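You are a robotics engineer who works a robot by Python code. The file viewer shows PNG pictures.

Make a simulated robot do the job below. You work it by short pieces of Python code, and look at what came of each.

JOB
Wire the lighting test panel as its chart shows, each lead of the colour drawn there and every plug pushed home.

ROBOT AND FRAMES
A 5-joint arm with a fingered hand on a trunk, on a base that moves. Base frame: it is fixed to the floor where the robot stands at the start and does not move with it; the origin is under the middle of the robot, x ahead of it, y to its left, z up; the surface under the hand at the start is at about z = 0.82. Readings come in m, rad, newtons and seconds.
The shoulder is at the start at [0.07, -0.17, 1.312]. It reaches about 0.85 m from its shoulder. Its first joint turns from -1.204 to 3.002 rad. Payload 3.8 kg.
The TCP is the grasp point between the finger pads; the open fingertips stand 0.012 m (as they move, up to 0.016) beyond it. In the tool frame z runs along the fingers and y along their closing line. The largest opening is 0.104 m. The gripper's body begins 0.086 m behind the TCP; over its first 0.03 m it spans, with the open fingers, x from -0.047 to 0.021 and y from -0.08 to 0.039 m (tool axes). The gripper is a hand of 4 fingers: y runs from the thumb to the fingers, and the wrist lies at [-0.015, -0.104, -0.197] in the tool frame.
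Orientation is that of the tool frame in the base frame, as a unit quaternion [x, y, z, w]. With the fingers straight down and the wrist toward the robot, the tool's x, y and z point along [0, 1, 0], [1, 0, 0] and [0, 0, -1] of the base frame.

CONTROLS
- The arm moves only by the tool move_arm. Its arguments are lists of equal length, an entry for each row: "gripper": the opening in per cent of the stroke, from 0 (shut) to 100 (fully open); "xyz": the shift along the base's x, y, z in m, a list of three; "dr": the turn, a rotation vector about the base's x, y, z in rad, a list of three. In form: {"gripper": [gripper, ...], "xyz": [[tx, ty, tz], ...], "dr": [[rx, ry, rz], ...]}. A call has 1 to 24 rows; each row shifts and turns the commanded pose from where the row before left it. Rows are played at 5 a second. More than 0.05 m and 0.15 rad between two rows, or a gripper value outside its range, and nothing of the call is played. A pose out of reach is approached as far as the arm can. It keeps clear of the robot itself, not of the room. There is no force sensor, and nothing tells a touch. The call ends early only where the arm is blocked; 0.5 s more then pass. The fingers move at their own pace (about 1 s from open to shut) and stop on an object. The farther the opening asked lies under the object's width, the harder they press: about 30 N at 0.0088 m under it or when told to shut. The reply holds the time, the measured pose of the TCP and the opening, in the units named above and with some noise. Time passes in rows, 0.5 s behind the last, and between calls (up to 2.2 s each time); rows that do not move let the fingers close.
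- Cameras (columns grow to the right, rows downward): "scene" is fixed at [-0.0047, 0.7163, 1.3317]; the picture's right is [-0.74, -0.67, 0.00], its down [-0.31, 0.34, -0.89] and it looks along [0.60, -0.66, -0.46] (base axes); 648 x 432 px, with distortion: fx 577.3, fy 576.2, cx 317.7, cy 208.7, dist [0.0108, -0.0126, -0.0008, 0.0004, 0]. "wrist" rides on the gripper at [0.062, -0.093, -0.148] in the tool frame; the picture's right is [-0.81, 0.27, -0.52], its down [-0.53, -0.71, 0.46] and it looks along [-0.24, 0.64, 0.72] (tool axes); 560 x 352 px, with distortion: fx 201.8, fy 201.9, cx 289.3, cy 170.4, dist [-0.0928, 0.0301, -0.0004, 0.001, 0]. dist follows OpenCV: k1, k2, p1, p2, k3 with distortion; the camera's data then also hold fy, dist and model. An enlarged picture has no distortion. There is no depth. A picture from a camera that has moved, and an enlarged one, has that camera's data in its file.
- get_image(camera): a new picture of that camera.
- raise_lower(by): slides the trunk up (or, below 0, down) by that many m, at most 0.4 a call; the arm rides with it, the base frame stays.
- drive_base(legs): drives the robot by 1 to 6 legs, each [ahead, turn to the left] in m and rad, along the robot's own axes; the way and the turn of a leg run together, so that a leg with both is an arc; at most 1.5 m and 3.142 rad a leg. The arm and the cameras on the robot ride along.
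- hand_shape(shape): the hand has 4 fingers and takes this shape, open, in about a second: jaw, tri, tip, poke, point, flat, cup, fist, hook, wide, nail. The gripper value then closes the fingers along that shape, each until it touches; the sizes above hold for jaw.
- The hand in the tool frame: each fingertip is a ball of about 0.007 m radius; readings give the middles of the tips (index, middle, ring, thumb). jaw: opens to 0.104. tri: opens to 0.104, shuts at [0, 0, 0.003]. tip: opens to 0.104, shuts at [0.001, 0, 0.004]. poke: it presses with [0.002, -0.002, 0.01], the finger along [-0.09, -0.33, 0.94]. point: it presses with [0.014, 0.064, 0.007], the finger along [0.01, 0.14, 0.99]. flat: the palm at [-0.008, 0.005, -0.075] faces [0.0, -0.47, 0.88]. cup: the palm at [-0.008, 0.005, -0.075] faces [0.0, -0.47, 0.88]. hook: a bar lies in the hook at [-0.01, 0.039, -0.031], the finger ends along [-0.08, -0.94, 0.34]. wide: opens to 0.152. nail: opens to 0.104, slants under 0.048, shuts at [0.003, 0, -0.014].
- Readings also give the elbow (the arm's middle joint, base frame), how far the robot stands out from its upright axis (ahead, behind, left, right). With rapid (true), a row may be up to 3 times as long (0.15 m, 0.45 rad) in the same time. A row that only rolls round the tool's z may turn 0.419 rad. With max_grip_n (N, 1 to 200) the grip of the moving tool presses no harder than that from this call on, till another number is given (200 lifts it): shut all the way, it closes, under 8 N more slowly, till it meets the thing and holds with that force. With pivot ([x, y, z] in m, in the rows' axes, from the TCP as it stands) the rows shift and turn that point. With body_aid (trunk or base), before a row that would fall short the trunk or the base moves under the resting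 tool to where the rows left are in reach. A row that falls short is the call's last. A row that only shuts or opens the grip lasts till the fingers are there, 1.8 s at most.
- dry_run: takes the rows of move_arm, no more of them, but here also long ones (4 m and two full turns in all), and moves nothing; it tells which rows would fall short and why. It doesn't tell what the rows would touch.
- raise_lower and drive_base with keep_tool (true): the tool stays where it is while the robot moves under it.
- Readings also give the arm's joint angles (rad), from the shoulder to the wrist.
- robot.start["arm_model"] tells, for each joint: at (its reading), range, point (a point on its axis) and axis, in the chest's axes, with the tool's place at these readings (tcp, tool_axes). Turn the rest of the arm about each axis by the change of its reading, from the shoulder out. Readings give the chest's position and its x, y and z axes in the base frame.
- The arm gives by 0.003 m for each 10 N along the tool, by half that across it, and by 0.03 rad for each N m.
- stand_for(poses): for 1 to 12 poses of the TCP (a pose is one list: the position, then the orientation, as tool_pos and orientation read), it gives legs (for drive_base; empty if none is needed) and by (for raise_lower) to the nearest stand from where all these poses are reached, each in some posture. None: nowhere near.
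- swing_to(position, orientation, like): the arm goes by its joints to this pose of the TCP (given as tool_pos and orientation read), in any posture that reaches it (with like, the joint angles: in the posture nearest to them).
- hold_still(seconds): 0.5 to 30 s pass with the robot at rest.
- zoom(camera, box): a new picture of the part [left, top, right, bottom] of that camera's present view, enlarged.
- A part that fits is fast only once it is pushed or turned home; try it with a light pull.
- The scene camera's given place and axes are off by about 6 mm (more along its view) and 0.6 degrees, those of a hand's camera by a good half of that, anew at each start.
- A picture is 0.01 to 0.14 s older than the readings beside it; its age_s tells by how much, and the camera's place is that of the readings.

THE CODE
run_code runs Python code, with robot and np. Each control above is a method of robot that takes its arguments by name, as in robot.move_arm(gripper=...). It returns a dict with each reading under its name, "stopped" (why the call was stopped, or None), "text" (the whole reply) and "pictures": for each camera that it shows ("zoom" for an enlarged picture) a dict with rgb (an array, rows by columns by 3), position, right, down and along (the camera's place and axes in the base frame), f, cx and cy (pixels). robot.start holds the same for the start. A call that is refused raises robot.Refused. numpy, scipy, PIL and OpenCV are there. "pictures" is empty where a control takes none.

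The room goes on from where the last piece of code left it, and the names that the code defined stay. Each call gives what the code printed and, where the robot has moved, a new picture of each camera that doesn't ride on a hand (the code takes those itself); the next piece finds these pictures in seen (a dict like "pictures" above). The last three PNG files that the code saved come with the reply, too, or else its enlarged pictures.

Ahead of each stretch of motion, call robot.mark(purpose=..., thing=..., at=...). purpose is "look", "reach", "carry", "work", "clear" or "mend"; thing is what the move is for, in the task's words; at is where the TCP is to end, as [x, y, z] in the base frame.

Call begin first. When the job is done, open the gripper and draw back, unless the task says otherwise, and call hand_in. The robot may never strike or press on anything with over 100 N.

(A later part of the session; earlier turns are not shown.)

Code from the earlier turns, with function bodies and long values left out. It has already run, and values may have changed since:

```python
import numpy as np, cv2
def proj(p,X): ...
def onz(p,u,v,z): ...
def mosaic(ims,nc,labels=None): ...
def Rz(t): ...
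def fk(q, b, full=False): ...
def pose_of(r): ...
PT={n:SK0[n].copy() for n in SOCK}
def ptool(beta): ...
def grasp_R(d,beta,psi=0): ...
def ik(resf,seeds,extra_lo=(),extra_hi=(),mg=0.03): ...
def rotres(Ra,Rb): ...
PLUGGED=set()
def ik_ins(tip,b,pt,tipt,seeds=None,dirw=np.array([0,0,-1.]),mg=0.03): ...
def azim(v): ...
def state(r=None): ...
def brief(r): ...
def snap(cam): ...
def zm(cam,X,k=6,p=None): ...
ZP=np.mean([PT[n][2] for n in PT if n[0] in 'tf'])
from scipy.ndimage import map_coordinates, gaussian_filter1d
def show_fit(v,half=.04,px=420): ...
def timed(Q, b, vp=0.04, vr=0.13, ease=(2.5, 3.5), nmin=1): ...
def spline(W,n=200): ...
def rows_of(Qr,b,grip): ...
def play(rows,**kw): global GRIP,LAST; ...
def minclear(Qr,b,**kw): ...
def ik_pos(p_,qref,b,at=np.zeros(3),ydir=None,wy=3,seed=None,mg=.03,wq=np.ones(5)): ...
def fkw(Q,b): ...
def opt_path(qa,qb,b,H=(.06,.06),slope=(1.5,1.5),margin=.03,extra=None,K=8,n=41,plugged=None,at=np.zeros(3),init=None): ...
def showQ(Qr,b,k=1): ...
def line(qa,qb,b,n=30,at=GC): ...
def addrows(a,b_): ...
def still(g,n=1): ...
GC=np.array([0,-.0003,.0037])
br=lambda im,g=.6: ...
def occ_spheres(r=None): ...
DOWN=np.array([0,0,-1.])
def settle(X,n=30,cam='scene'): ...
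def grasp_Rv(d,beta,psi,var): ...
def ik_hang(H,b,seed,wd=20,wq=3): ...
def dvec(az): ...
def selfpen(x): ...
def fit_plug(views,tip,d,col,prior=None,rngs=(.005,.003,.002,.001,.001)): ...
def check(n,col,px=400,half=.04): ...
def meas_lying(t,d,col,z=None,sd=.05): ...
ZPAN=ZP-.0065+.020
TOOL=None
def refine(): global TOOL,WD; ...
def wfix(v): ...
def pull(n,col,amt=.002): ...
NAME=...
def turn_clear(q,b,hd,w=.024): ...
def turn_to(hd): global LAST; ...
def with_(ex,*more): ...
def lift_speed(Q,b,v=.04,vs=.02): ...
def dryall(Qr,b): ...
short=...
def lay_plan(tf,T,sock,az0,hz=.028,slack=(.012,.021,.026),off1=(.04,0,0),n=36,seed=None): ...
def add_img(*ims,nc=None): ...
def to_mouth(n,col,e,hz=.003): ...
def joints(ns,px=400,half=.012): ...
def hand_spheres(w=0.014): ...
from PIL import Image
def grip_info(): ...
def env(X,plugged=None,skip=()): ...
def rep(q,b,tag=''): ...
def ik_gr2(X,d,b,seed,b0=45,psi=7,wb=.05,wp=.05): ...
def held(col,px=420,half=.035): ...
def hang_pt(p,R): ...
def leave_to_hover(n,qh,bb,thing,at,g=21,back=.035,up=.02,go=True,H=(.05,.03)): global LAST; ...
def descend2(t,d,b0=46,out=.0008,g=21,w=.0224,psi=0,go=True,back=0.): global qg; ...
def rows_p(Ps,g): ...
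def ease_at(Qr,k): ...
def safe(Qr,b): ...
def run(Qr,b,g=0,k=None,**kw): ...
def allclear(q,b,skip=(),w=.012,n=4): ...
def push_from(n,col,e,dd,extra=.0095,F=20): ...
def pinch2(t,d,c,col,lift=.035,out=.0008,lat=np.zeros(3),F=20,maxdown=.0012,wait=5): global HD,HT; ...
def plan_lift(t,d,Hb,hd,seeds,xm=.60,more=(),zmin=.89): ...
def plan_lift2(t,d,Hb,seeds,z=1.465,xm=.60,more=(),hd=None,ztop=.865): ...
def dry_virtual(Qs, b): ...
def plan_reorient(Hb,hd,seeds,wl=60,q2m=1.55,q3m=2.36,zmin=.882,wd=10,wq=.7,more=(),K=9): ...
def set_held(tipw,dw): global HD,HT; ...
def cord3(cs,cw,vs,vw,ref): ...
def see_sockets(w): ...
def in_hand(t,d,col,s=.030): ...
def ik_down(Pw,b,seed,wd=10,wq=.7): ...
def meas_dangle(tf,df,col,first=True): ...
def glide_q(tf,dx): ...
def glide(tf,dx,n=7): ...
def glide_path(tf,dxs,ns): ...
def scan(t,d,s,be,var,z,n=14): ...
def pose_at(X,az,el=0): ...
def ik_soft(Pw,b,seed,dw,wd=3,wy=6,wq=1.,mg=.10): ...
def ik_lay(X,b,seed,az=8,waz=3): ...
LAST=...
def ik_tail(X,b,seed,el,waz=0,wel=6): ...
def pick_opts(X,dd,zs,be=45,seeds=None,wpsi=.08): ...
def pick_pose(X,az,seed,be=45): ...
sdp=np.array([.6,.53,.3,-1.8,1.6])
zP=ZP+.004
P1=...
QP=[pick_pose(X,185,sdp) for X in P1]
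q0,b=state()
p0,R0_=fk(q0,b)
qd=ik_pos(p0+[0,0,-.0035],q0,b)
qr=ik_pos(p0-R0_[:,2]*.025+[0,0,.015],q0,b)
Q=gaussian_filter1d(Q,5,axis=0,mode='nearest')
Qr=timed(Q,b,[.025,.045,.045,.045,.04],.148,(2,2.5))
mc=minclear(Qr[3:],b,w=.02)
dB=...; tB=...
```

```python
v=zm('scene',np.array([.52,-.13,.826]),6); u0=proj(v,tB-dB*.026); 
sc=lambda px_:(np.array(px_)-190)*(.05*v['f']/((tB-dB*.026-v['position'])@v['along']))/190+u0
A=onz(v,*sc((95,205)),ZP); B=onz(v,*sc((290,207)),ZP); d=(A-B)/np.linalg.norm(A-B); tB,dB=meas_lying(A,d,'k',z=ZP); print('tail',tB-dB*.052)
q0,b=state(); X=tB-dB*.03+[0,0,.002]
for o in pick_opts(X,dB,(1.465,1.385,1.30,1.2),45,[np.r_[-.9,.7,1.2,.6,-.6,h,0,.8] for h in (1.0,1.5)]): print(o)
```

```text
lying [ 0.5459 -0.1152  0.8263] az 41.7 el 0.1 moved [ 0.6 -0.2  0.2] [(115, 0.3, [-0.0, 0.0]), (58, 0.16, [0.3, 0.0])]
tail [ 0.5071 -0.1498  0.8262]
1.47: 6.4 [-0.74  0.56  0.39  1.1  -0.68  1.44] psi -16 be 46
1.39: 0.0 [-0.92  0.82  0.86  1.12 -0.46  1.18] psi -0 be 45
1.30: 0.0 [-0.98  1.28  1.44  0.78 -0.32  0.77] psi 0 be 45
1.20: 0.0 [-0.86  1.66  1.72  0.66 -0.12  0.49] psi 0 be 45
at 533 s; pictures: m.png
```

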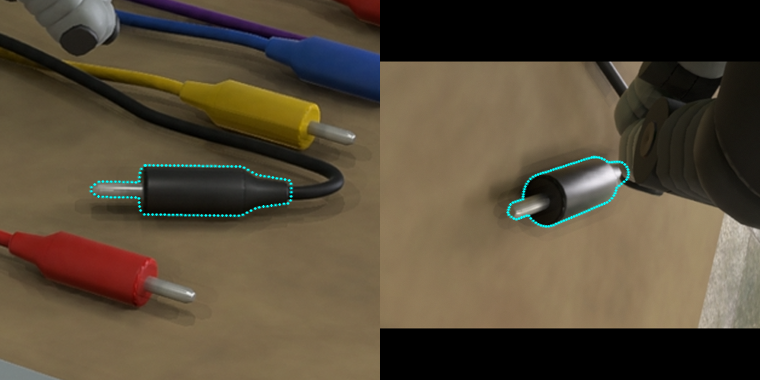

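```python
t,d=tB,dB; GS=.030; q0,b=state(); X=t-d*GS+[0,0,.002]
def f(x):
    p,R=fk(x[:5],(b[0],b[1],b[2],x[5])); return np.r_[(p+R@GC-X)*1000,rotres(R,grasp_R(d,np.radians(44),0))*200]
o=ik(f,[np.r_[-.98,1.28,1.44,.78,-.32,1.3]],[1.1],[1.46],mg=.04); qg=o.x[:5]; bb=b.copy(); bb[3]=o.x[5]; print(o.cost,o.x,allclear(qg,bb,[],.022,3)); pg,Rg=fk(qg,bb)
qh=ik_pos(pg+[0,0,.05],qg,bb,ydir=Rg[:,1],wy=4,mg=.05); print(qh,fk(qh,b)[0])
Q=opt_path(q0,qh,b,H=(.08,0),slope=(1.5,1),margin=.05,extra=with_(short,lambda t,Q,p,R:selfpen(Q)*60)); Qr=timed(Q,b,.045,.148,(2,2.5)); showQ(Qr,b,3); mc=minclear(Qr[2:],b,w=.022); print(len(Qr),mc,fkw(Qr,b)[2][:,:,2].min(0).round(2))
print(safe(Qr,b) is not None)
```

```text
3.2799657103587254e-26 [-0.9619  1.3121  1.4718  0.7668 -0.3197  1.2895] [(0.0007, 'table', [0.001, 0.017, 0.004]), (0.1065, 'panel', [-0.01, 0.033, -0.031]), (0.1412, 'horn', [0.001, 0.017, 0.004])]
[-0.7917  1.1129  1.2347  1.2608 -0.67  ] [ 0.5214 -0.1367  0.9763]
[[ 0.563 -0.13   0.869  0.574  0.538  0.553 -1.955  1.6  ]
 [ 0.625 -0.142  0.929  0.646  0.634  0.64  -1.957  1.383]
 [ 0.676 -0.149  0.968  0.587  0.694  0.891 -1.869  1.036]
 [ 0.692 -0.145  0.957  0.412  0.7    1.14  -1.701  0.798]
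 [ 0.7   -0.142  0.946  0.213  0.724  1.356 -1.475  0.601]
 [ 0.7   -0.136  0.937  0.007  0.773  1.518 -1.198  0.425]
 [ 0.695 -0.13   0.932 -0.194  0.848  1.608 -0.873  0.258]
 [ 0.682 -0.123  0.927 -0.378  0.946  1.629 -0.506  0.093]
 [ 0.663 -0.115  0.928 -0.536  1.056  1.587 -0.099 -0.079]
 [ 0.633 -0.112  0.937 -0.663  1.157  1.486  0.362 -0.271]
 [ 0.573 -0.121  0.957 -0.756  1.172  1.333  0.912 -0.509]
 [ 0.521 -0.137  0.976 -0.792  1.113  1.235  1.261 -0.67 ]]
34 (0, 32, (0.0492, 'chart', [0.066, -0.103, -0.16])) [1.39 1.39 1.14 1.04 1.  ]
in reach with offset [0, 0, 0] 34
True
at 533 s; pictures: scene
```

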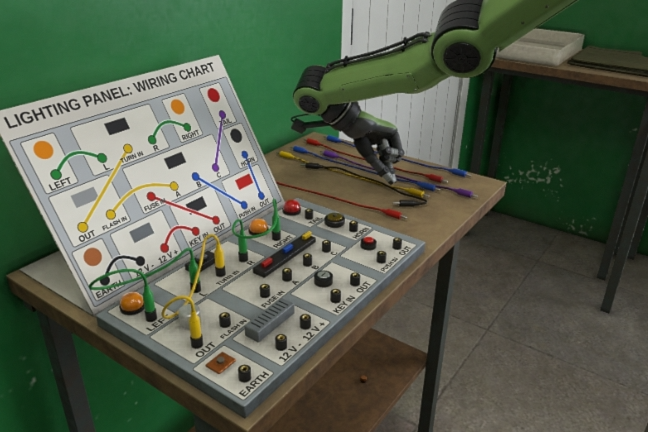

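```python
qh=ik_pos(pg+[0,0,.048],qg,bb,ydir=Rg[:,1],wy=1,mg=.05); print(qh,np.degrees(rotres(fk(qh,bb)[1],Rg)))
Q=opt_path(q0,qh,b,H=(.07,0),slope=(1.5,1),margin=.05,extra=with_(short,lambda t,Q,p,R:selfpen(Q)*60)); Qr=timed(Q,b,.045,.148,(2,2.5)); mc=minclear(Qr[2:],b,w=.022); print(len(Qr),mc)
def run_g(Qr,b,g0,g1,k0=0,k1=6):
    k=None
    if len(Qr)>25: Qr,k=ease_at(Qr,len(Qr)//2)
    Ps=safe(Qr,b)
    if Ps is None: return False
    g=np.interp(np.arange(len(Ps)-1),[k0,k1],[g0,g1])
    if k is None: play(rows_p(Ps,g))
    else:
        play(rows_p(Ps[:k+1],g[:k]))
        if not LAST['stopped']: play(rows_p(Ps[k:],g[k:]))
    return not LAST['stopped']
robot.mark(purpose='mend',thing='front plug of the black lead, for a proper grip',at=[float(x) for x in pg])
if mc[2][0]>.02 and run_g(Qr,b,1,21,2,8):
    LAST=robot.raise_lower(by=float(bb[3]-state()[1][3])); brief(LAST); refine(); t,d=meas_lying(t,d,'k',z=ZP)
```

```text
[-0.9553  1.3962  1.3385  1.1305 -0.31  ] [ 7.9023  3.3236 11.061 ]
33 (0, 31, (0.0496, 'chart', [0.066, -0.103, -0.16]))
in reach with offset [1.5, 1.5, -1.5] 35
t 536.7 stop None p [ 0.6819 -0.1355  0.9239] w 0.0219 q [-0.127  0.801  1.597 -1.066  0.372] b [ 0.0007 -0.0008  0.734   1.3852] model err [-0.9  0.2 -0.9] [-0.3 -1.7  1. ]
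t 540.6 stop None p [ 0.5217 -0.1389  0.9734] w 0.0219 q [-0.953  1.395  1.328  1.143 -0.305] b [ 0.0006 -0.0012  0.734   1.3836] model err [-0.7  0.3 -0.4] [1.3 2.1 0.7]
t 542.2 stop None p [ 0.5213 -0.1376  0.8779] w 0.0219 q [-0.953  1.395  1.328  1.145 -0.304] b [0.0002 0.0005 0.734  1.2887] model err [-0.4 -0.2 -1.3] [-0.1 -0.8  2.4]
refine [] cost 0.4 tool-reading mm [0.5 0.1 1. ]
lying [ 0.5455 -0.1125  0.8267] az 41.5 el -0.4 moved [-0.4  2.7  0.5] [(105, 0.24, [-0.0, -0.0]), (76, 0.14, [0.2, -0.2])]
at 542 s; pictures: scene, m.png
```

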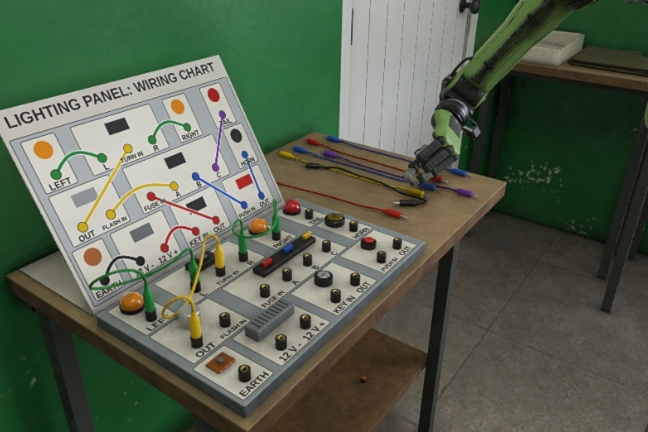

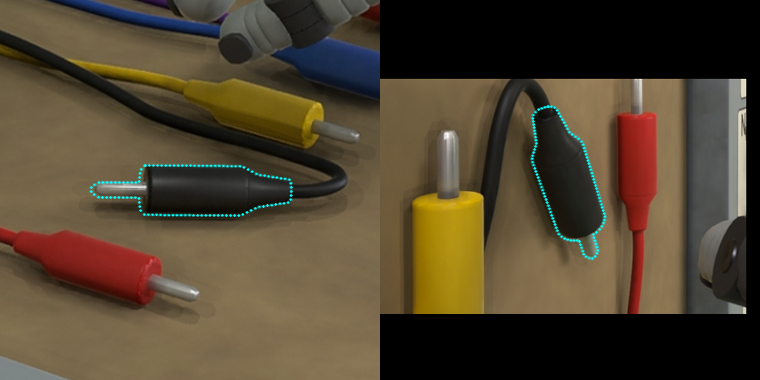

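```python
c=descend2(t,d,44,out=.0012,g=21,psi=0); p,R=TOOL; ft=np.array(LAST['fingertips']); print('tips z',(ft[[0,3]]@R.T+p)[:,2],'axis z',(t-d*GS)[2])
```

```text
grasp 0.03 [-0.962  1.316  1.476  0.763 -0.308] [43.9  0.2]
every row is in reach [(0.1389, 'horn'), (0.1388, 'horn'), (0.1387, 'horn'), (0.1386, 'horn')]
t 544.6 stop None p [ 0.5209 -0.1328  0.8304] w 0.0221 q [-0.962  1.318  1.48   0.757 -0.302] b [-0.      0.0004  0.734   1.2887] model err [0.2 0.4 0.1] [ 0.2 -0.7  0.3]
refine [] cost 0.4 tool-reading mm [-0.4 -1.3 -0.8]
plug - GC: along 0.4 y -0.1 out 0.1 dir in tool [-0.695  0.002  0.719] w 0.0221 [[-0.0001, 0.0182, 0.0052], [-0.0012, -0.0184, 0.0031]]
tips z [0.8262 0.8282] axis z 0.8269637423780474
at 545 s; pictures: scene, m.png
```

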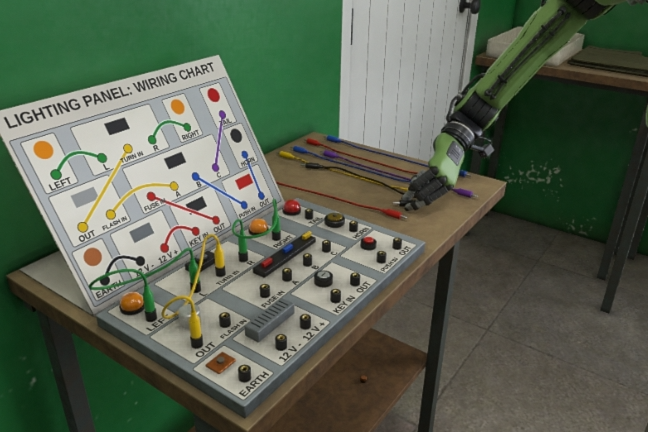

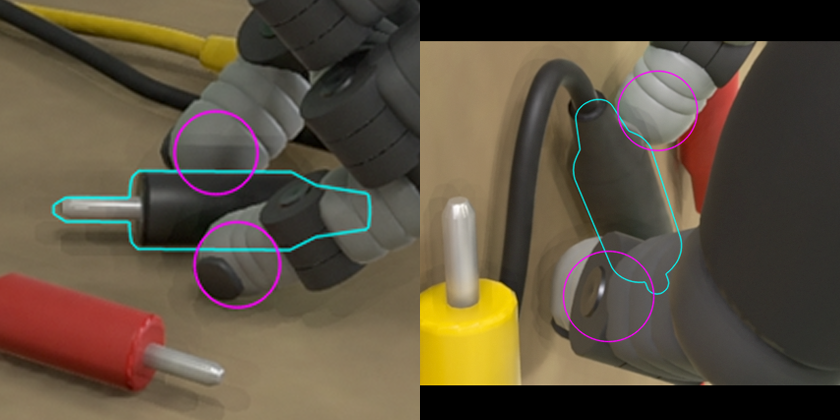

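```python
robot.mark(purpose='carry',thing='black lead, lifted clear of the table',at=[.56,-.14,1.2])
V=pinch2(t,d,c,'k',lift=.03,out=.0003,lat=np.array([.004,0,0]),F=20,wait=6)
```

```text
t 546.5 stop None p [ 0.5208 -0.1331  0.8316] w 0.0055 q [-0.962  1.321  1.477  0.766 -0.298] b [0.0003 0.0004 0.734  1.2886] model err [-0.2 -0.1  0.3] [ 1.  -2.3  1.4]
t 546.5 w 0.0055 [ 2.3 11.6  3.7] [-0.6 -9.7  3.9] gap 21.5 dOUT 1.8
t 547.8 stop None p [ 0.5245 -0.1339  0.8596] w 0.0052 q [-0.972  1.403  1.393  0.986 -0.307] b [0.0007 0.0002 0.734  1.2884] model err [-0.8 -0.3 -0.9] [1.9 1.  0.8]
t 547.8 w 0.0052 [ 1.6 11.3  4.5] [ -0.3 -11.1   3.4] gap 22.5 dOUT 2.1
refine [] cost 0.2 tool-reading mm [0.4 0.8 0.2]
held [-0.0166  0.0017  0.0238] [-0.6732  0.0517  0.7376] beta 42.4 out 0.6 s 26.4 y 0.2 [(37, 0.07, [0.5, -0.0]), (34, 0.28, [-0.0, 0.2])]
   out_GC 1.3
at 548 s; pictures: scene, m.png
```

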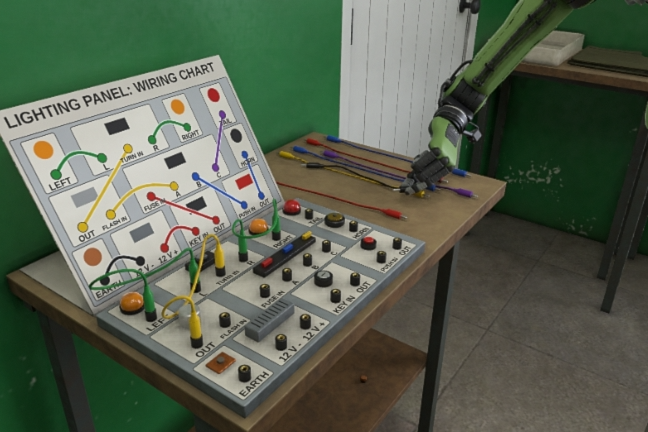

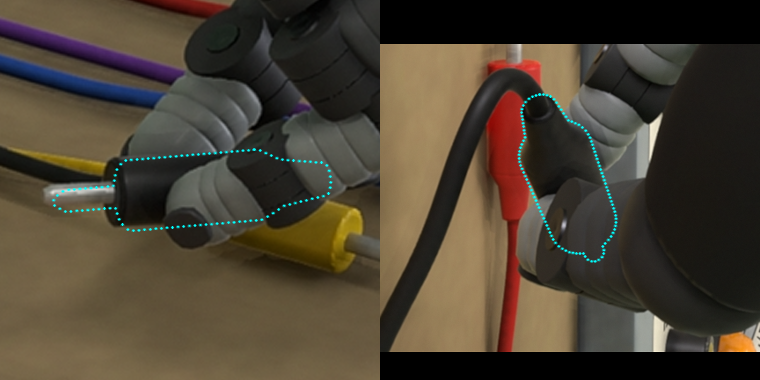

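```python
HD=ptool(np.radians(44)); HT=GC+HD*.029+np.cross([0,1.,0],HD)*.0013
q0,b=state(); bl=b.copy(); bl[3]=1.465; b2=bl.copy(); b2[2]=.91
qT=ik_hang(np.array([.474,.080,.888]),b2,np.array([-.77,1.7,1.61,.72,2.05]),wd=5,wq=1.2).x; rep(qT,bl,'end'); print(hang_pt(*fk(qT,bl)))
def f(x):
    p,R=fk(x,bl); e=hang_pt(p,R)-[.545,-.120,.858]; return np.r_[e*[300,400,1000],(R@HD)[2]*10,(x-(q0+qT)/2)*1.5]
qm=ik(f,[(q0+qT)/2],mg=.08).x; rep(qm,bl,'top'); print(hang_pt(*fk(qm,bl)))
def exA(t_,Q,p,R):
    H=hang_pt(p,R); return np.r_[(H[:,1]+.125)*15,np.maximum(0,-.2-(R@HD)[:,2])*10,selfpen(Q)*60]
Qa=opt_path(q0,qm,bl,H=(0,0),slope=(0,0),margin=.05,K=7,extra=exA)
def exB(t_,Q,p,R):
    H=hang_pt(p,R); return np.r_[np.maximum(0,np.minimum(.882,.858+t_*.12)-H[:,2])*120,np.diff(H,axis=0).ravel()*60,selfpen(Q)*60]
Qb=opt_path(qm,qT,bl,H=(0,0),slope=(0,0),margin=.05,K=8,extra=exB)
Q=gaussian_filter1d(np.r_[Qa,Qb[1:]],12,axis=0,mode='nearest'); Q[0]=q0; Q[-1]=qT
Qr=timed(Q,bl,lift_speed(Q,bl,.035,.02),.145,(2,3.5)); pp,Rr,_=fkw(Qr,bl); print(np.c_[pp,hang_pt(pp,Rr),Qr,Rr@HD].round(2)[::2],len(Qr),minclear(Qr,bl)); print(safe(Qr,b) is not None)
```

```text
end [ 0.528 -0.002  1.153] [-0.78  1.73  1.6   0.76  2.04] d [-0.  0. -1.] y [0.52 0.85 0.  ] (0.2424, 'chart')
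[ 0.4807 -0.0041  0.888 ]
top [ 0.585 -0.087  1.187] [-0.6   1.46  1.19  1.47  0.32] d [ 0.63  0.78 -0.02] y [-0.67  0.55  0.5 ] (0.2762, 'chart')
[ 0.545 -0.12   0.858]
[[ 0.53 -0.13  1.04  0.49 -0.17  0.71 -0.97  1.4   1.39  0.99 -0.31  0.64  0.77  0.02]
 [ 0.53 -0.11  1.06  0.49 -0.14  0.72 -0.9   1.38  1.41  1.03 -0.24  0.65  0.75  0.06]
 [ 0.55 -0.09  1.11  0.52 -0.12  0.78 -0.78  1.41  1.32  1.23  0.01  0.65  0.76  0.04]
 [ 0.57 -0.09  1.15  0.53 -0.12  0.82 -0.69  1.45  1.24  1.38  0.18  0.64  0.77 -0.  ]
 [ 0.58 -0.08  1.19  0.54 -0.11  0.86 -0.61  1.49  1.21  1.44  0.41  0.62  0.77 -0.1 ]
 [ 0.58 -0.06  1.19  0.53 -0.1   0.88 -0.62  1.56  1.29  1.35  0.7   0.6   0.72 -0.35]
 [ 0.57 -0.05  1.19  0.52 -0.08  0.89 -0.64  1.6   1.36  1.23  0.97  0.57  0.6  -0.57]
 [ 0.56 -0.03  1.18  0.51 -0.06  0.89 -0.67  1.63  1.43  1.1   1.23  0.49  0.45 -0.75]
 [ 0.55 -0.02  1.17  0.5  -0.05  0.89 -0.7   1.66  1.49  0.98  1.48  0.38  0.29 -0.88]
 [ 0.54 -0.01  1.16  0.49 -0.03  0.89 -0.74  1.69  1.54  0.87  1.74  0.22  0.14 -0.97]
 [ 0.53 -0.    1.15  0.48 -0.01  0.89 -0.77  1.72  1.59  0.79  1.97  0.06  0.03 -1.  ]
 [ 0.53 -0.    1.15  0.48 -0.    0.89 -0.78  1.73  1.6   0.76  2.04 -0.    0.   -1.  ]] 23 (0, 23, (0.2065, 'table', [0.0, -0.014, 0.003]))
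in reach with offset [0, 0, 0] 23
True
at 548 s; pictures: scene
```

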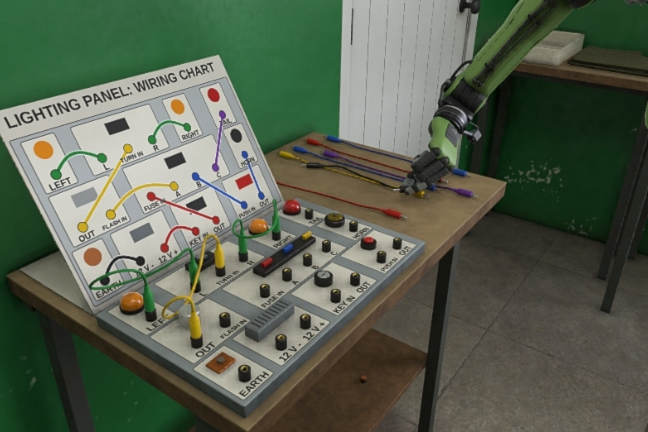

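```python
LAST=robot.raise_lower(by=float(1.465-state()[1][3])); brief(LAST); grip_info()
q0,b=state(); Qr=Qr+(q0-Qr[0])*np.linspace(1,0,len(Qr))[:,None]
robot.mark(purpose='carry',thing='black lead to the panel',at=[.523,.094,1.152])
ft=np.array(LAST['fingertips'])
if np.linalg.norm(ft[0]-ft[3])>.018 and run(Qr,b,0):
    grip_info(); ft=np.array(LAST['fingertips'])
    if np.linalg.norm(ft[0]-ft[3])>.018:
        turn_to(.91); Hh=hang_pt(*pose_of(LAST)); print('settle',settle(Hh+[0,0,.03])); tf,df=meas_dangle(Hh,DOWN,'k',True); print(tf-Hh)
```

```text
t 550.1 stop None p [ 0.5249 -0.1341  1.0378] w 0.0052 q [-0.974  1.405  1.398  0.977 -0.312] b [ 0.0003 -0.0015  0.734   1.4675] model err [ 0.   0.6 -1. ] [-0.6  0.1 -0.3]
t 550.1 w 0.0052 [ 1.6 11.3  4.5] [ -0.3 -11.1   3.4] gap 22.5 dOUT 2.1
in reach with offset [0, 0, 0] 23
t 555.3 stop None p [ 0.529  -0.0026  1.1533] w 0.0058 q [-0.778  1.721  1.597  0.77   2.039] b [ 0.0007 -0.001   0.734   1.466 ] model err [ 0.6  0.4 -1.2] [ 1.  -1.   0.4]
t 555.3 w 0.0058 [ 1.  12.1  4. ] [ -0.3 -11.1   3.4] gap 23.2 dOUT 1.3
t 557.1 stop None p [0.5188 0.0921 1.1532] w 0.0058 q [-0.778  1.724  1.597  0.768  2.04 ] b [ 0.0006 -0.0011  0.914   1.466 ] model err [-1.9  0.3 -1.5] [ 1.  -0.2  0.6]
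settle 12
refine ['C', 'HORN', 'B', 'KOUT'] cost 0.9 tool-reading mm [ 1.5 -0.8  1.1]
dangling [0.505  0.0767 0.8809] [ 0.069  0.032 -0.997] tilt 4.4 [(76, 0.25, [-0.0, -0.0]), (72, 0.23, [-0.1, 0.1])]
[ 0.0322 -0.004  -0.0074]
at 560 s; pictures: scene, m.png
```

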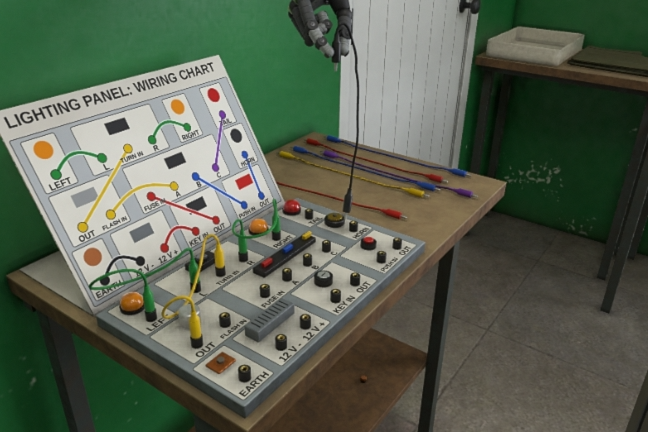

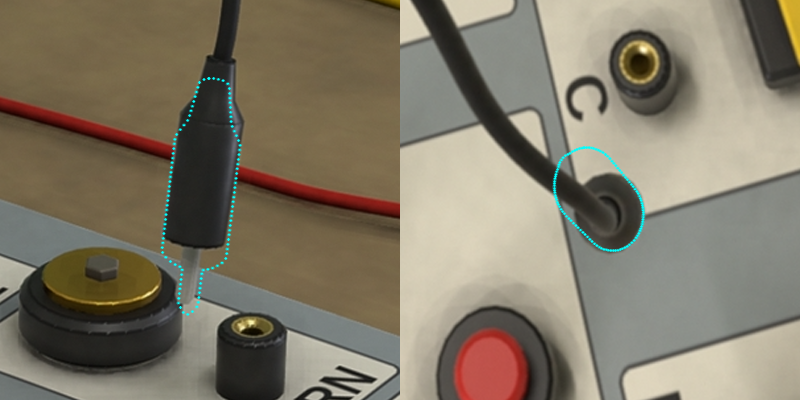

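```python
w=snap('wrist'); dd=tf+[0,0,.03]-w['position']; dd/=np.linalg.norm(dd); print(dd)
tf,df=meas_dangle(tf+[0,.008,.009],dd,'k',False); a_=np.array(Image.open('m.png')); V=held('k',380); add_img(a_)
```

```text
[-0.0897  0.2395 -0.9667]
refine ['C', 'HORN', 'B', 'KOUT'] cost 0.9 tool-reading mm [ 1.6 -0.8  1.1]
dangling [0.5076 0.0745 0.8831] [ 0.048  0.119 -0.992] tilt 7.4 [(88, 0.13, [0.0, 0.0]), (61, 0.12, [0.2, -0.2])]
refine ['C', 'HORN', 'B'] cost 0.8 tool-reading mm [ 1.5 -0.7  1. ]
held [-0.0183  0.0013  0.0247] [-0.6963  0.0047  0.7177] beta 44.1 out 1.2 s 28.0 y 0.6 [(65, 0.08, [-0.4, 0.2]), (48, 0.15, [-0.0, -0.1])]
   out_GC 1.4
at 560 s; pictures: m.png
```

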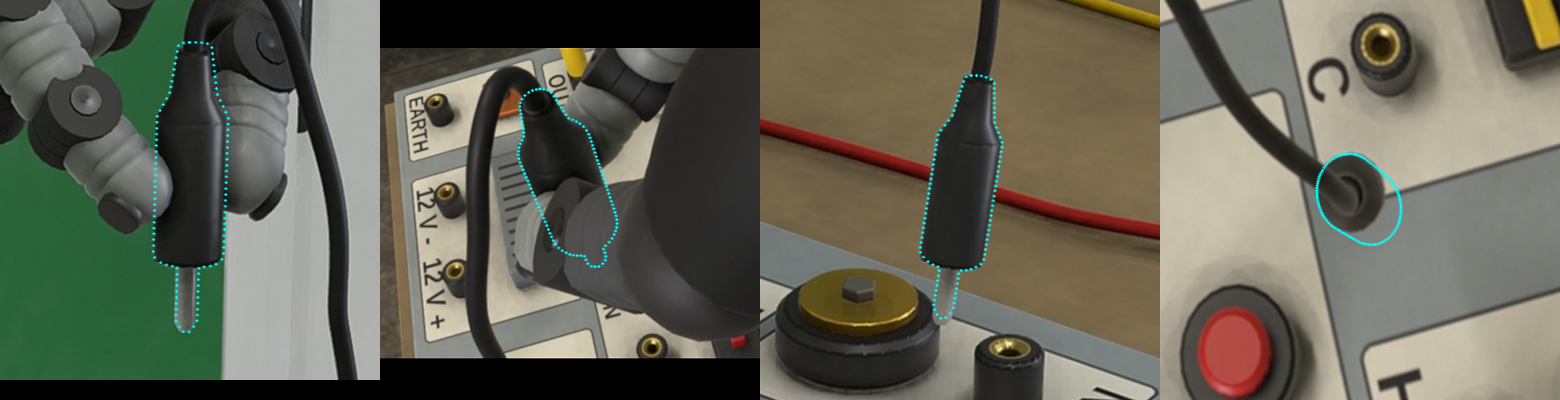

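```python
w=refine(); V=[zm('scene',tf-df*.026,6),wfix(zm('wrist',tf-df*.026,6,w))]; V[1]['ss']=.0003
t2,d2,info=fit_plug(V,tf-df*.045+dd*.045,dd,'k',lambda a,d_:(d_-dd)/.02,rngs=(.003,.002,.001,.001)); print(t2,d2,info); Image.fromarray(mosaic([show_fit(v,.04,400) for v in V],2)).save('m.png'); tf=t2
TT=np.array([.464,.083,ZPAN])
Qr,b=lay_plan(tf,TT,'VM',88,slack=(.006,.028,.050),seed=[-.1,0,1.3,-.2,1.0]); print(selfpen(Qr).max(), dryall(Qr,b))
```

```text
refine ['C', 'HORN', 'B', 'POUT'] cost 0.9 tool-reading mm [ 1.5 -0.8  1.1]
[0.5031 0.0793 0.8848] [-0.0676  0.2412 -0.9681] [(91, 0.23, [0.0, -0.0]), (117, 0.1, [0.1, -0.1])]
end r 0.269 az 114 tool az 101 [-0.1476 -0.0234  1.5344 -0.4299  0.9914]
[[ 0.52  0.09  1.15 -0.78  1.72  1.6   0.77  2.04  0.    0.01 -1.  ]
 [ 0.51  0.09  1.14 -0.79  1.71  1.63  0.71  2.04  0.01 -0.   -1.  ]
 [ 0.5   0.09  1.13 -0.81  1.69  1.68  0.63  2.03  0.01 -0.02 -1.  ]
 [ 0.49  0.1   1.12 -0.83  1.68  1.73  0.55  2.02  0.02 -0.04 -1.  ]
 [ 0.48  0.1   1.11 -0.85  1.66  1.78  0.46  2.02  0.02 -0.06 -1.  ]
 [ 0.48  0.12  1.1  -0.75  1.42  1.88  0.24  1.99  0.04  0.06 -1.  ]
 [ 0.49  0.15  1.1  -0.65  1.16  1.97 -0.    1.92  0.08  0.15 -0.99]
 [ 0.49  0.17  1.09 -0.54  0.86  2.04 -0.28  1.81  0.1   0.18 -0.98]
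 [ 0.49  0.2   1.06 -0.39  0.52  2.05 -0.58  1.6   0.06  0.12 -0.99]
 [ 0.48  0.25  1.03 -0.25  0.3   1.97 -0.75  1.38  0.02  0.03 -1.  ]
 [ 0.46  0.29  1.   -0.17  0.15  1.85 -0.72  1.21  0.01  0.02 -1.  ]
 [ 0.44  0.31  0.97 -0.14  0.05  1.71 -0.61  1.09 -0.01  0.01 -1.  ]
 [ 0.41  0.32  0.93 -0.14 -0.01  1.58 -0.48  1.02 -0.    0.   -1.  ]
 [ 0.4   0.32  0.91 -0.15 -0.02  1.53 -0.43  0.99 -0.   -0.   -1.  ]]
path error 0.0006230857236785189 27 (26, 27, (0.0483, 'batt', [0.001, 0.014, 0.004]))
0.0 every row is in reach
at 560 s; pictures: scene, m.png
```

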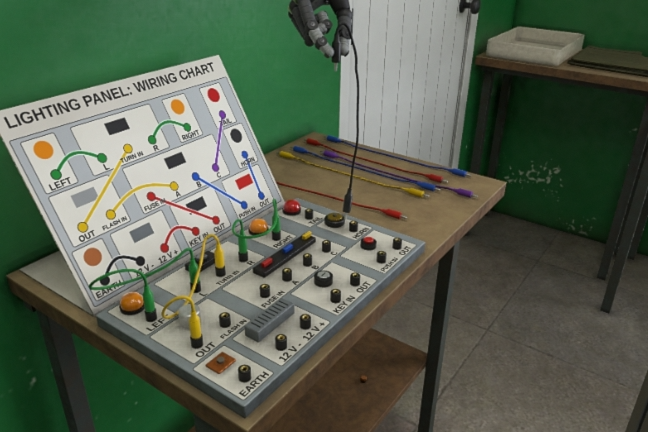

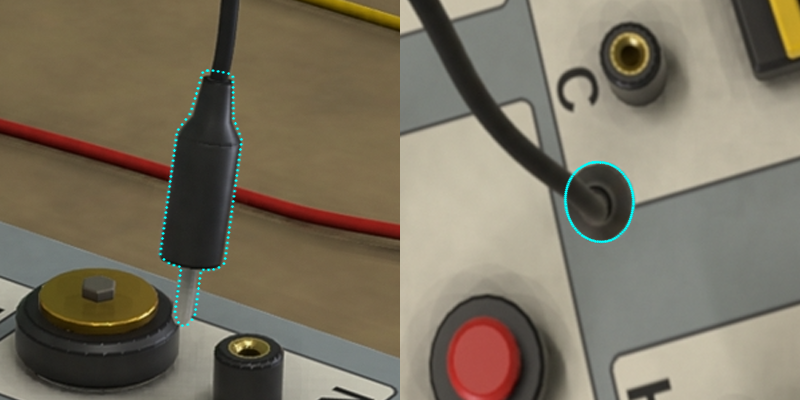

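```python
TT=np.array([.464,.087,ZPAN])
import io,contextlib
def quiet(fn,*a,**k):
    with contextlib.redirect_stdout(io.StringIO()): return fn(*a,**k)
Qr,b=quiet(lay_plan,tf,TT,'VM',88,slack=(.006,.028,.050),seed=[-.1,0,1.3,-.2,1.0]); pp=fkw(Qr,b)[0]; k=int(np.argmax(np.diff(pp[:,1])>.006)); print(len(Qr),k,pp[k])
robot.mark(purpose='carry',thing='black plug to socket 12 V-',at=[float(x) for x in pp[-1]])
if run(Qr,b,0,k=k):
    grip_info(); e=check('VM','k')
    a_=np.array(Image.open('m.png')); v=zm('scene',np.array([.45,.2,.86]),3); Image.fromarray(mosaic([a_,br(v['rgb'],.7)],2)).save('m.png')
```

```text
27 8 [0.4816 0.0995 1.1066]
in reach with offset [0, 0, 0] 29
t 562.1 stop None p [0.4815 0.0998 1.1053] w 0.0058 q [-0.841  1.648  1.792  0.431  2.014] b [ 0.0008 -0.0006  0.9141  1.466 ] model err [-1.3  0.6 -0.9] [ 1.2 -0.1  0.4]
t 566.3 stop None p [0.4026 0.3202 0.9161] w 0.0058 q [-0.148 -0.019  1.546 -0.445  0.998] b [ 0.0006 -0.0006  0.9141  1.466 ] model err [0.1 0.2 0.4] [ 1.9  2.  -0.5]
t 566.3 w 0.0058 [ 1.  12.1  4. ] [  0.4 -10.2   3.5] gap 22.3 dOUT 0.8
refine ['VP', 'EARTH'] cost 0.5 tool-reading mm [-0.6  0.1 -0.7]
held [-0.0197  0.0021  0.0233] [-0.7287  0.0171  0.6847] beta 46.8 out 0.3 s 28.3 y 0.7 [(82, 0.15, [-0.1, 0.5]), (59, 0.2, [0.1, -0.2])]
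tip-VM [ 2.4 -1.7 29.6] dir [ 0.015 -0.044 -0.999] tips [0.001, 0.0121, 0.004] [0.0004, -0.0102, 0.0035]
at 567 s; pictures: scene, m.png
```

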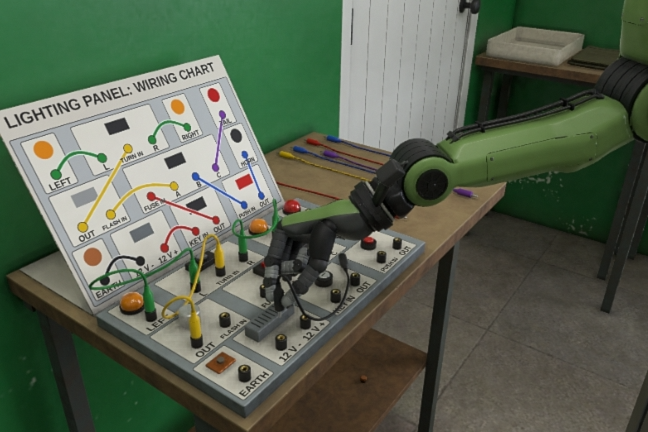

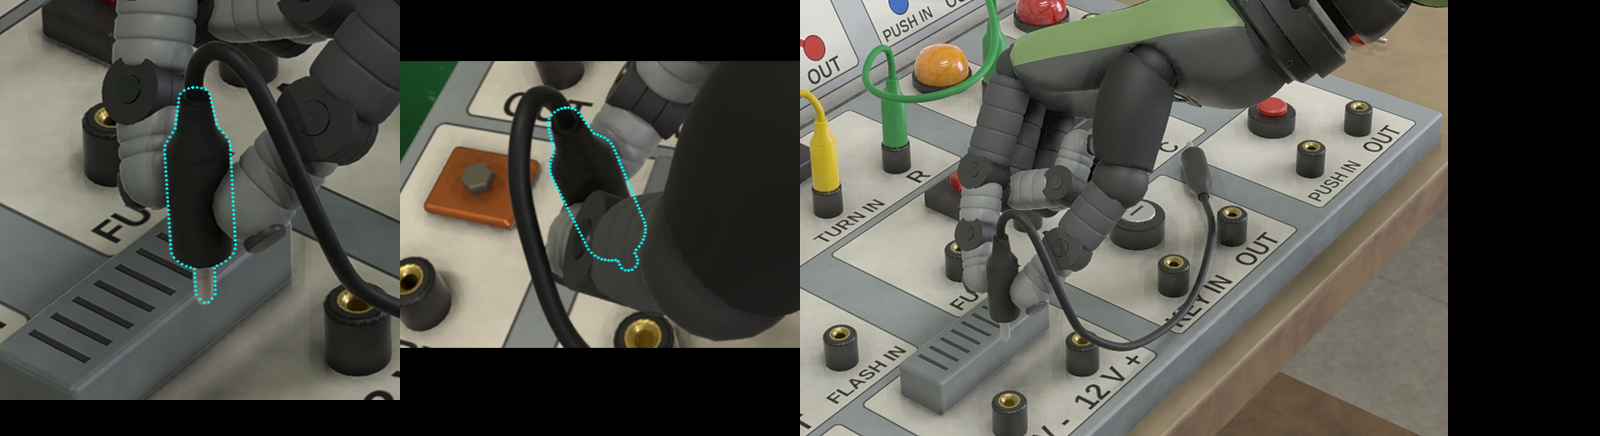

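```python
A=onz(v,387,143,.8463); B=onz(v,404,197,.847); d=(A-B)/np.linalg.norm(A-B); print(A,B,azim(d))
vv=zm('scene',(A+B)/2,6); vv['occ']=occ_spheres(); t,d,info=fit_plug([vv],B+d*.052,d,'k',lambda t,d:np.array([((t-d*.014)[2]-.8463)/.0002,(d[2]+.02)/.06]),rngs=(.003,.002,.001,.001)); print(t,azim(d),np.degrees(np.arcsin(d[2])),info); Image.fromarray(show_fit(vv,.05,420)).save('m.png')
q0,b=state()
def pick_list(t,d,zs,s=.029,be=45,w=.020,seeds=None,pl=None):
    out=[]; X=t-d*s+[0,0,.0015]
    SD=seeds or {'pos':[np.r_[-.6,.6,1.5,-1.6,1.5,h,0,np.radians(be)] for h in (1.3,2.0)],'neg':[np.r_[-.3,.2,1.5,-.2,-.7,h,0,np.radians(be)] for h in (.6,1.1)]}
    for k,sds in SD.items():
      for z in zs:
        def f(x):
            p,R=fk(x[:5],(b[0],b[1],x[5],z)); return np.r_[(p+R@GC-X)*1000,rotres(R,grasp_Rv(d,x[7],x[6],1))*200,x[6]/.08,(x[7]-np.radians(be))/.07,selfpen(x[:5])*200]
        o=ik(f,sds,[-1.2,-.4,.5],[2.3,.4,1.3],mg=.05); bb=np.array([b[0],b[1],o.x[5],z])
        print(k,'%.3f: %.1f %s psi %.0f be %.0f'%(z,o.cost,o.x[:6].round(2),*np.degrees(o.x[6:])),[c[:2] for c in allclear(o.x[:5],bb,[],w,3)]); out.append((o.cost,o.x,bb))
    return out
res=pick_list(t,d,(1.48,1.40,1.30,1.2))
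```

```text
[0.4852 0.1117 0.8463] [0.4456 0.1453 0.847 ] -40.2549526076619
[0.4846 0.1109 0.846 ] -41.85649718879985 -1.3615161972761827 [(90, 0.15, [0.0, 0.0])]
pos 1.480: 8.5 [-1.05  0.5   1.4  -0.96  1.46  2.3 ] psi -19 be 47 [(-0.0049, 'panel'), (-0.0018, 'key'), (-0.0005, 'key2')]
pos 1.400: 6.3 [-1.1   0.79  1.86 -1.29  1.4   1.96] psi -16 be 47 [(-0.0042, 'panel'), (-0.0006, 'key'), (0.001, 'key2')]
pos 1.300: 2.1 [-1.1   1.11  2.25 -1.63  1.43  1.68] psi -9 be 47 [(-0.0022, 'panel'), (0.0025, 'key'), (0.0045, 'key2')]
pos 1.200: 5.5 [-0.28  0.73  2.46 -1.96  0.37  1.19] psi -11 be 54 [(-0.003, 'panel'), (0.0049, 'key'), (0.0071, 'key2')]
neg 1.480: 28.9 [-0.11 -0.13  1.31 -0.25 -0.5   0.48] psi 15 be 72 [(-0.0035, 'panel'), (0.0161, 'PIN'), (0.0168, 'table')]
neg 1.400: 31.0 [-0.2  -0.13  1.69 -0.55 -0.47  0.51] psi 15 be 74 [(-0.0035, 'panel'), (0.016, 'PIN'), (0.0168, 'table')]
neg 1.300: 35.0 [-0.24 -0.13  2.05 -0.83 -0.45  0.54] psi 18 be 74 [(-0.0043, 'panel'), (0.0144, 'PIN'), (0.016, 'table')]
neg 1.200: 38.4 [-0.18 -0.13  2.34 -1.12 -0.41  0.56] psi 21 be 74 [(-0.0053, 'panel'), (0.0125, 'PIN'), (0.015, 'table')]
at 567 s; pictures: m.png
```

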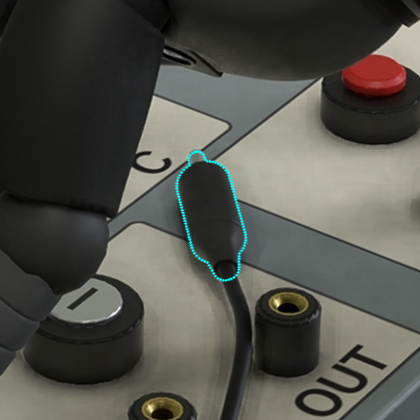

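```python
res=pick_list(t,d,(1.32,1.29,1.26,1.24),seeds={'pos':[np.r_[-1.05,1.1,2.25,-1.6,1.45,1.65,0,.8]]})
for c_,x,bb in res:
    for be in (47,53):
        h=ptool(np.radians(be)); o=ik_ins(PT['EARTH']-[0,0,.0134],bb,h,GC+h*.029,[np.array([-.6,1.,1.7,-.1,2.0])],mg=.05); print(bb[2:].round(2),be,round(o.cost,1),o.x.round(2),round(azim(fk(o.x,bb)[1][:,2])),[c[:2] for c in sorted([(round(float((D_-hand_spheres(.012)[0][:,3]).min()),4),k_) for k_,D_ in env(hand_spheres(.012)[0][:,:3]@fk(o.x,bb)[1].T+fk(o.x,bb)[0],PLUGGED|{'VM'},['EARTH']).items()])[:2]])
```

```text
pos 1.320: 2.9 [-1.1   1.05  2.18 -1.56  1.42  1.73] psi -11 be 47 [(-0.0027, 'panel'), (0.0018, 'key'), (0.0038, 'key2')]
pos 1.290: 1.7 [-1.1   1.14  2.28 -1.66  1.44  1.66] psi -8 be 47 [(-0.002, 'panel'), (0.0029, 'key'), (0.0047, 'key2')]
pos 1.260: 0.7 [-1.1   1.23  2.38 -1.76  1.48  1.61] psi -5 be 46 [(-0.0011, 'panel'), (0.004, 'key'), (0.0056, 'key2')]
pos 1.240: 0.3 [-1.1   1.28  2.44 -1.82  1.51  1.58] psi -3 be 46 [(-0.0005, 'panel'), (0.0048, 'key'), (0.0063, 'key2')]
[1.73 1.32] 47 0.0 [-0.77  1.19  1.38  0.58  1.97] 170 [(-0.0014, 'FOUT'), (0.0219, 'plate')]
[1.73 1.32] 53 0.0 [-0.72  1.12  1.32  0.66  2.02] 166 [(-0.0108, 'FOUT'), (0.0167, 'plate')]
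[1.66 1.29] 47 0.0 [-0.77  1.29  1.46  0.56  2.02] 171 [(-0.0007, 'FOUT'), (0.0219, 'plate')]
[1.66 1.29] 53 0.0 [-0.73  1.21  1.42  0.62  2.07] 167 [(-0.0106, 'FOUT'), (0.0167, 'plate')]
[1.61 1.26] 47 0.0 [-0.77  1.4   1.52  0.56  2.07] 173 [(0.0009, 'FOUT'), (0.0219, 'plate')]
[1.61 1.26] 53 0.0 [-0.73  1.31  1.49  0.6   2.12] 169 [(-0.0099, 'FOUT'), (0.0167, 'plate')]
[1.58 1.24] 47 0.0 [-0.76  1.47  1.54  0.58  2.09] 175 [(0.0027, 'FOUT'), (0.0219, 'plate')]
[1.58 1.24] 53 0.0 [-0.72  1.38  1.52  0.61  2.15] 170 [(-0.0086, 'FOUT'), (0.0167, 'plate')]
at 567 s; pictures: none, as the robot has not moved
```

```python
G=t-d*.029
for az in (310,305,300):
    dd=dvec(az); print(az); res=pick_list(G+dd*.029,dd,(1.40,1.35,1.30),seeds={'pos':[np.r_[-1.0,.9,2.,-1.6,1.55,1.8,0,.8]]})
```

```text
310
pos 1.400: 2.1 [-1.1   0.69  1.79 -1.41  1.57  2.09] psi -9 be 44 [(-0.0023, 'panel'), (0.0027, 'key'), (0.0041, 'key2')]
pos 1.350: 1.2 [-1.1   0.86  2.02 -1.59  1.54  1.91] psi -7 be 45 [(-0.0017, 'panel'), (0.004, 'key'), (0.0056, 'key2')]
pos 1.300: 0.3 [-1.1   1.01  2.21 -1.76  1.57  1.78] psi -3 be 45 [(-0.0006, 'panel'), (0.0054, 'key'), (0.0072, 'key2')]
305
pos 1.400: 0.4 [-1.1   0.64  1.75 -1.47  1.7   2.16] psi -4 be 44 [(-0.0008, 'panel'), (0.0063, 'key'), (0.0079, 'key2')]
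pos 1.350: 0.1 [-1.1   0.82  1.99 -1.65  1.66  1.96] psi -2 be 45 [(-0.0003, 'panel'), (0.0072, 'key'), (0.0089, 'key2')]
pos 1.300: 0.0 [-1.06  0.96  2.18 -1.83  1.6   1.8 ] psi -0 be 45 [(0.0004, 'panel'), (0.0081, 'key'), (0.0099, 'key2')]
300
pos 1.400: 0.0 [-1.05  0.65  1.75 -1.54  1.74  2.11] psi -0 be 45 [(0.0004, 'panel'), (0.0099, 'key'), (0.0107, 'KOUT')]
pos 1.350: 0.0 [-1.01  0.8   1.98 -1.73  1.63  1.9 ] psi -0 be 45 [(0.0004, 'panel'), (0.0099, 'key'), (0.0107, 'KOUT')]
pos 1.300: 0.0 [-0.91  0.91  2.16 -1.9   1.48  1.72] psi 0 be 45 [(0.0004, 'panel'), (0.0099, 'key'), (0.0107, 'KOUT')]
at 567 s; pictures: none, as the robot has not moved
```

```python
def start_in(n,col,e,dep=.0065):
    robot.mark(purpose='work',thing='plug started into socket '+NAME[n],at=[float(x) for x in np.array(LAST['tool_pos'])-e-[0,0,dep]])
    q0,b=state(); p,R=fk(q0,b); tip=p+R@HT; dd=R@HD+(DOWN-TOOL[1]@HD)*.6
    q1=ik_ins(tip-[e[0],e[1],e[2]-.0012],b,HD,HT,[q0],dirw=dd,mg=.01).x; q2=ik_ins(tip-[e[0],e[1],e[2]+dep],b,HD,HT,[q1],dirw=dd,mg=.01).x
    play(rows_of(timed(np.r_[line(q0,q1,b,5,HT),line(q1,q2,b,6,HT)[1:]],b,.0035,.04,(1,1)),b,0)); grip_info(); return check(n,col,380)
def ok_in(e,dep=.0045): return e[2]<-dep and np.hypot(*e[:2])<.0025
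e=to_mouth('VM','k',e,hz=.0025); a_=np.array(Image.open('m.png')); dd=TOOL[1]@HD
if np.hypot(*e[:2])<.0026 and np.hypot(*dd[:2])<.06:
    e=start_in('VM','k',e); add_img(a_)
```

```text
t 567.9 stop None p [0.3992 0.3216 0.8885] w 0.0058 q [-0.127 -0.021  1.401 -0.293  1.033] b [ 0.0006 -0.0005  0.9141  1.466 ] model err [-1.6  0.5  0.3] [ 0.2  0.2 -0.8]
refine ['EARTH'] cost 0.9 tool-reading mm [ 0.8 -0.3 -0.1]
held [-0.0197  0.0021  0.0244] [-0.7158  0.0148  0.6981] beta 45.7 out 0.5 s 29.0 y 0.7 [(78, 0.14, [-0.4, 0.1]), (65, 0.23, [0.1, -0.1])]
tip-VM [0.4 1.3 2.3] dir [ 0.004  0.013 -1.   ] tips [0.001, 0.0121, 0.004] [0.0004, -0.0102, 0.0035]
t 569.5 stop None p [0.3997 0.3195 0.8789] w 0.0063 q [-0.12  -0.019  1.367 -0.274  1.035] b [ 0.0003 -0.0008  0.9141  1.466 ] model err [-0.4  0.5 -0.7] [ 1.3  0.1 -1.2]
t 569.5 w 0.0063 [ 3.3 10.9  3.3] [ 1.  -9.5  2. ] gap 20.6 dOUT 2.5
refine ['EARTH'] cost 0.5 tool-reading mm [-0.4 -0.2  1.1]
held [-0.019   0.0023  0.0241] [-0.7452  0.027   0.6663] beta 48.2 out 1.9 s 30.1 y 0.8 [(74, 0.16, [-0.5, 0.1]), (52, 0.17, [0.1, -0.1])]
tip-VM [-0.2 -0.5 -5.4] dir [ 0.016 -0.034 -0.999] tips [0.0033, 0.0109, 0.0033] [0.001, -0.0095, 0.002]
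at 570 s; pictures: scene, m.png
```

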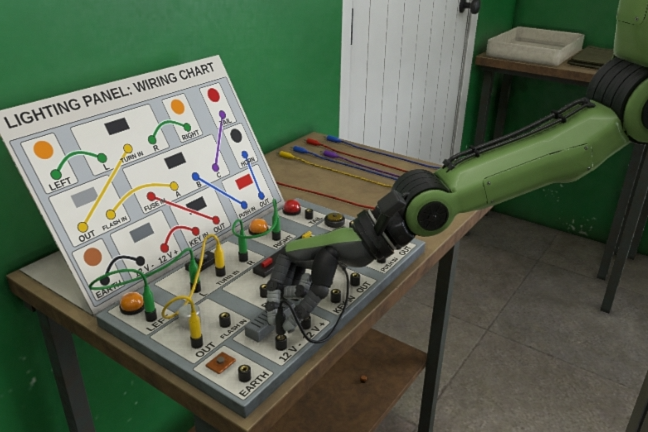

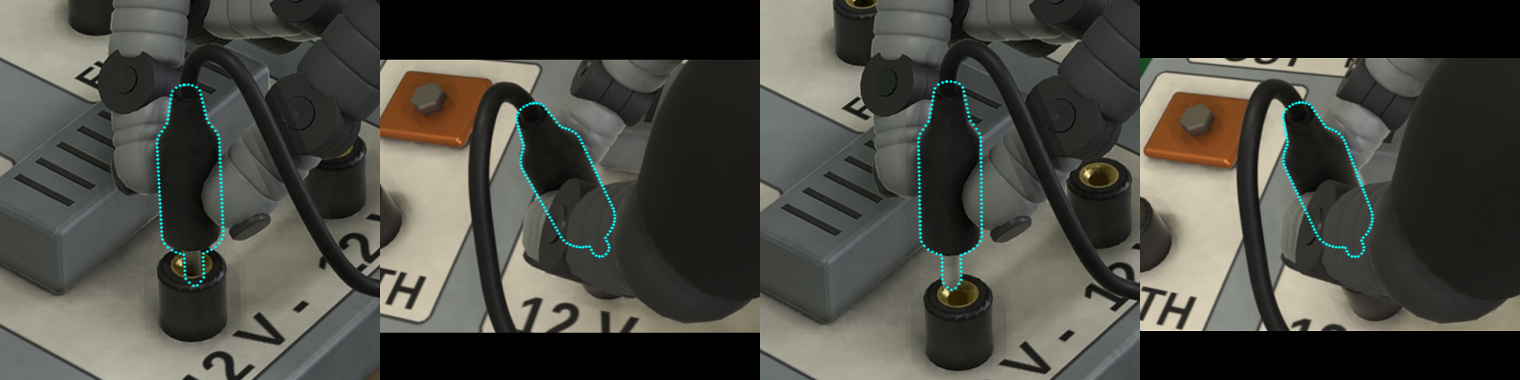

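```python
dp=push_from('VM','k',e,TOOL[1]@HD,extra=.009); a_=np.array(Image.open('m.png')); j=joints(['VM'],380)
if dp>.0125: dp=pull('VM','k'); grip_info()
Image.fromarray(mosaic([a_,j,joints(['VM'],380)],3)).save('m.png')
```

```text
t 571.1 stop None p [0.4008 0.3199 0.8686] w 0.0061 q [-0.099 -0.017  1.292 -0.206  1.04 ] b [-0.0023 -0.003   0.914   1.4669] model err [ 1.4  1.8 -0.5] [ 1.6 -0.5 -0.8]
VM depth mm 14.75 lean [-0.019 -0.016] [(63, 0.16, [-0.0, -0.0])]
hand moved 10.8 of 17.0
t 571.1 w 0.0061 [ 1.7 10.5  3.7] [  1.7 -10.2   3.4] gap 20.7 dOUT 0.2
t 572.1 stop None p [0.4014 0.3202 0.8699] w 0.0058 q [-0.11  -0.017  1.325 -0.241  1.037] b [0.     0.0005 0.9144 1.4653] model err [ 1.3  0.6 -0.8] [-0.8  3.2 -2.7]
VM depth mm 14.65 lean [-0. -0.] [(64, 0.13, [0.0, -0.0])]
t 572.1 w 0.0058 [ 1.7 10.5  3.7] [  1.2 -10.6   2.6] gap 21.1 dOUT 1.1
at 572 s; pictures: scene, m.png
```

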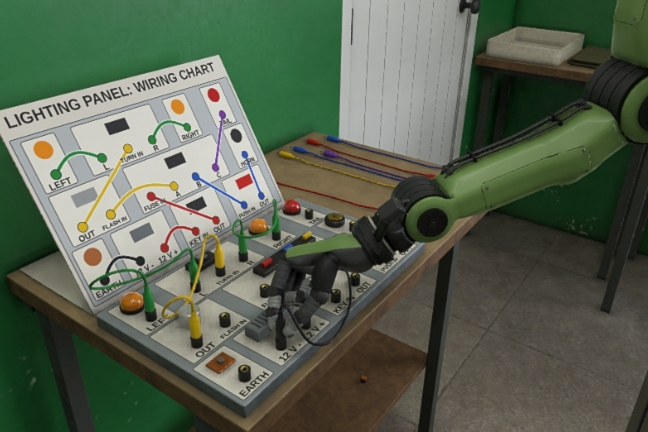

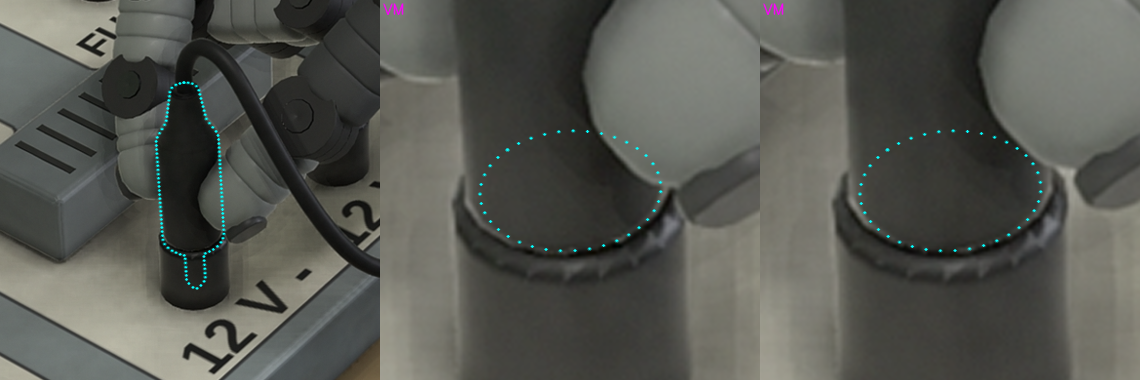

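```python
PLUGGED.add('VM'); q0,b=state(); bb=b.copy(); bb[2]=1.78; bb[3]=1.30
qg=ik_gr2(G+[0,0,.002],dvec(307),bb,np.array([-1.07,.98,2.2,-1.8,1.58]),45,0,wb=.1,wp=.05); pg,Rg=fk(qg,bb); qh=ik_pos(pg+[0,0,.045],qg,bb,ydir=Rg[:,1],wy=2,mg=.05); print(qh,np.degrees(rotres(fk(qh,bb)[1],Rg)))
print(leave_to_hover('VM',qh,b,'loose black plug',G,go=False),turn_clear(qh,b,bb[2]))
```

```text
grasp 0.1 [-1.092  1.001  2.204 -1.781  1.622] [46.6 -1. ]
[-1.1019  1.0621  2.3062 -1.9571  1.4144] [-11.5272  -4.327    7.992 ]
[[ 0.401  0.316  0.876 -0.125 -0.012  1.348 -0.233  1.038]
 [ 0.408  0.257  0.946 -0.331  0.097  1.735 -0.345  1.085]
 [ 0.408  0.132  0.976 -0.557  0.41   2.125 -0.815  1.165]
 [ 0.406  0.018  0.991 -0.718  0.692  2.311 -1.208  1.228]
 [ 0.404 -0.096  1.013 -0.87   0.9    2.39  -1.56   1.296]
 [ 0.402 -0.21   1.042 -1.025  1.025  2.358 -1.843  1.373]
 [ 0.4   -0.266  1.061 -1.102  1.062  2.306 -1.957  1.414]]
20 every row is in reach (0, 17, (0.0346, 'VM', [0.0, -0.019, 0.003])) (0.23, 'table', [0.001, 0.018, 0.004])
True (0.1899, 'RIGHT', [0.001, 0.018, 0.004])
at 572 s; pictures: scene
```

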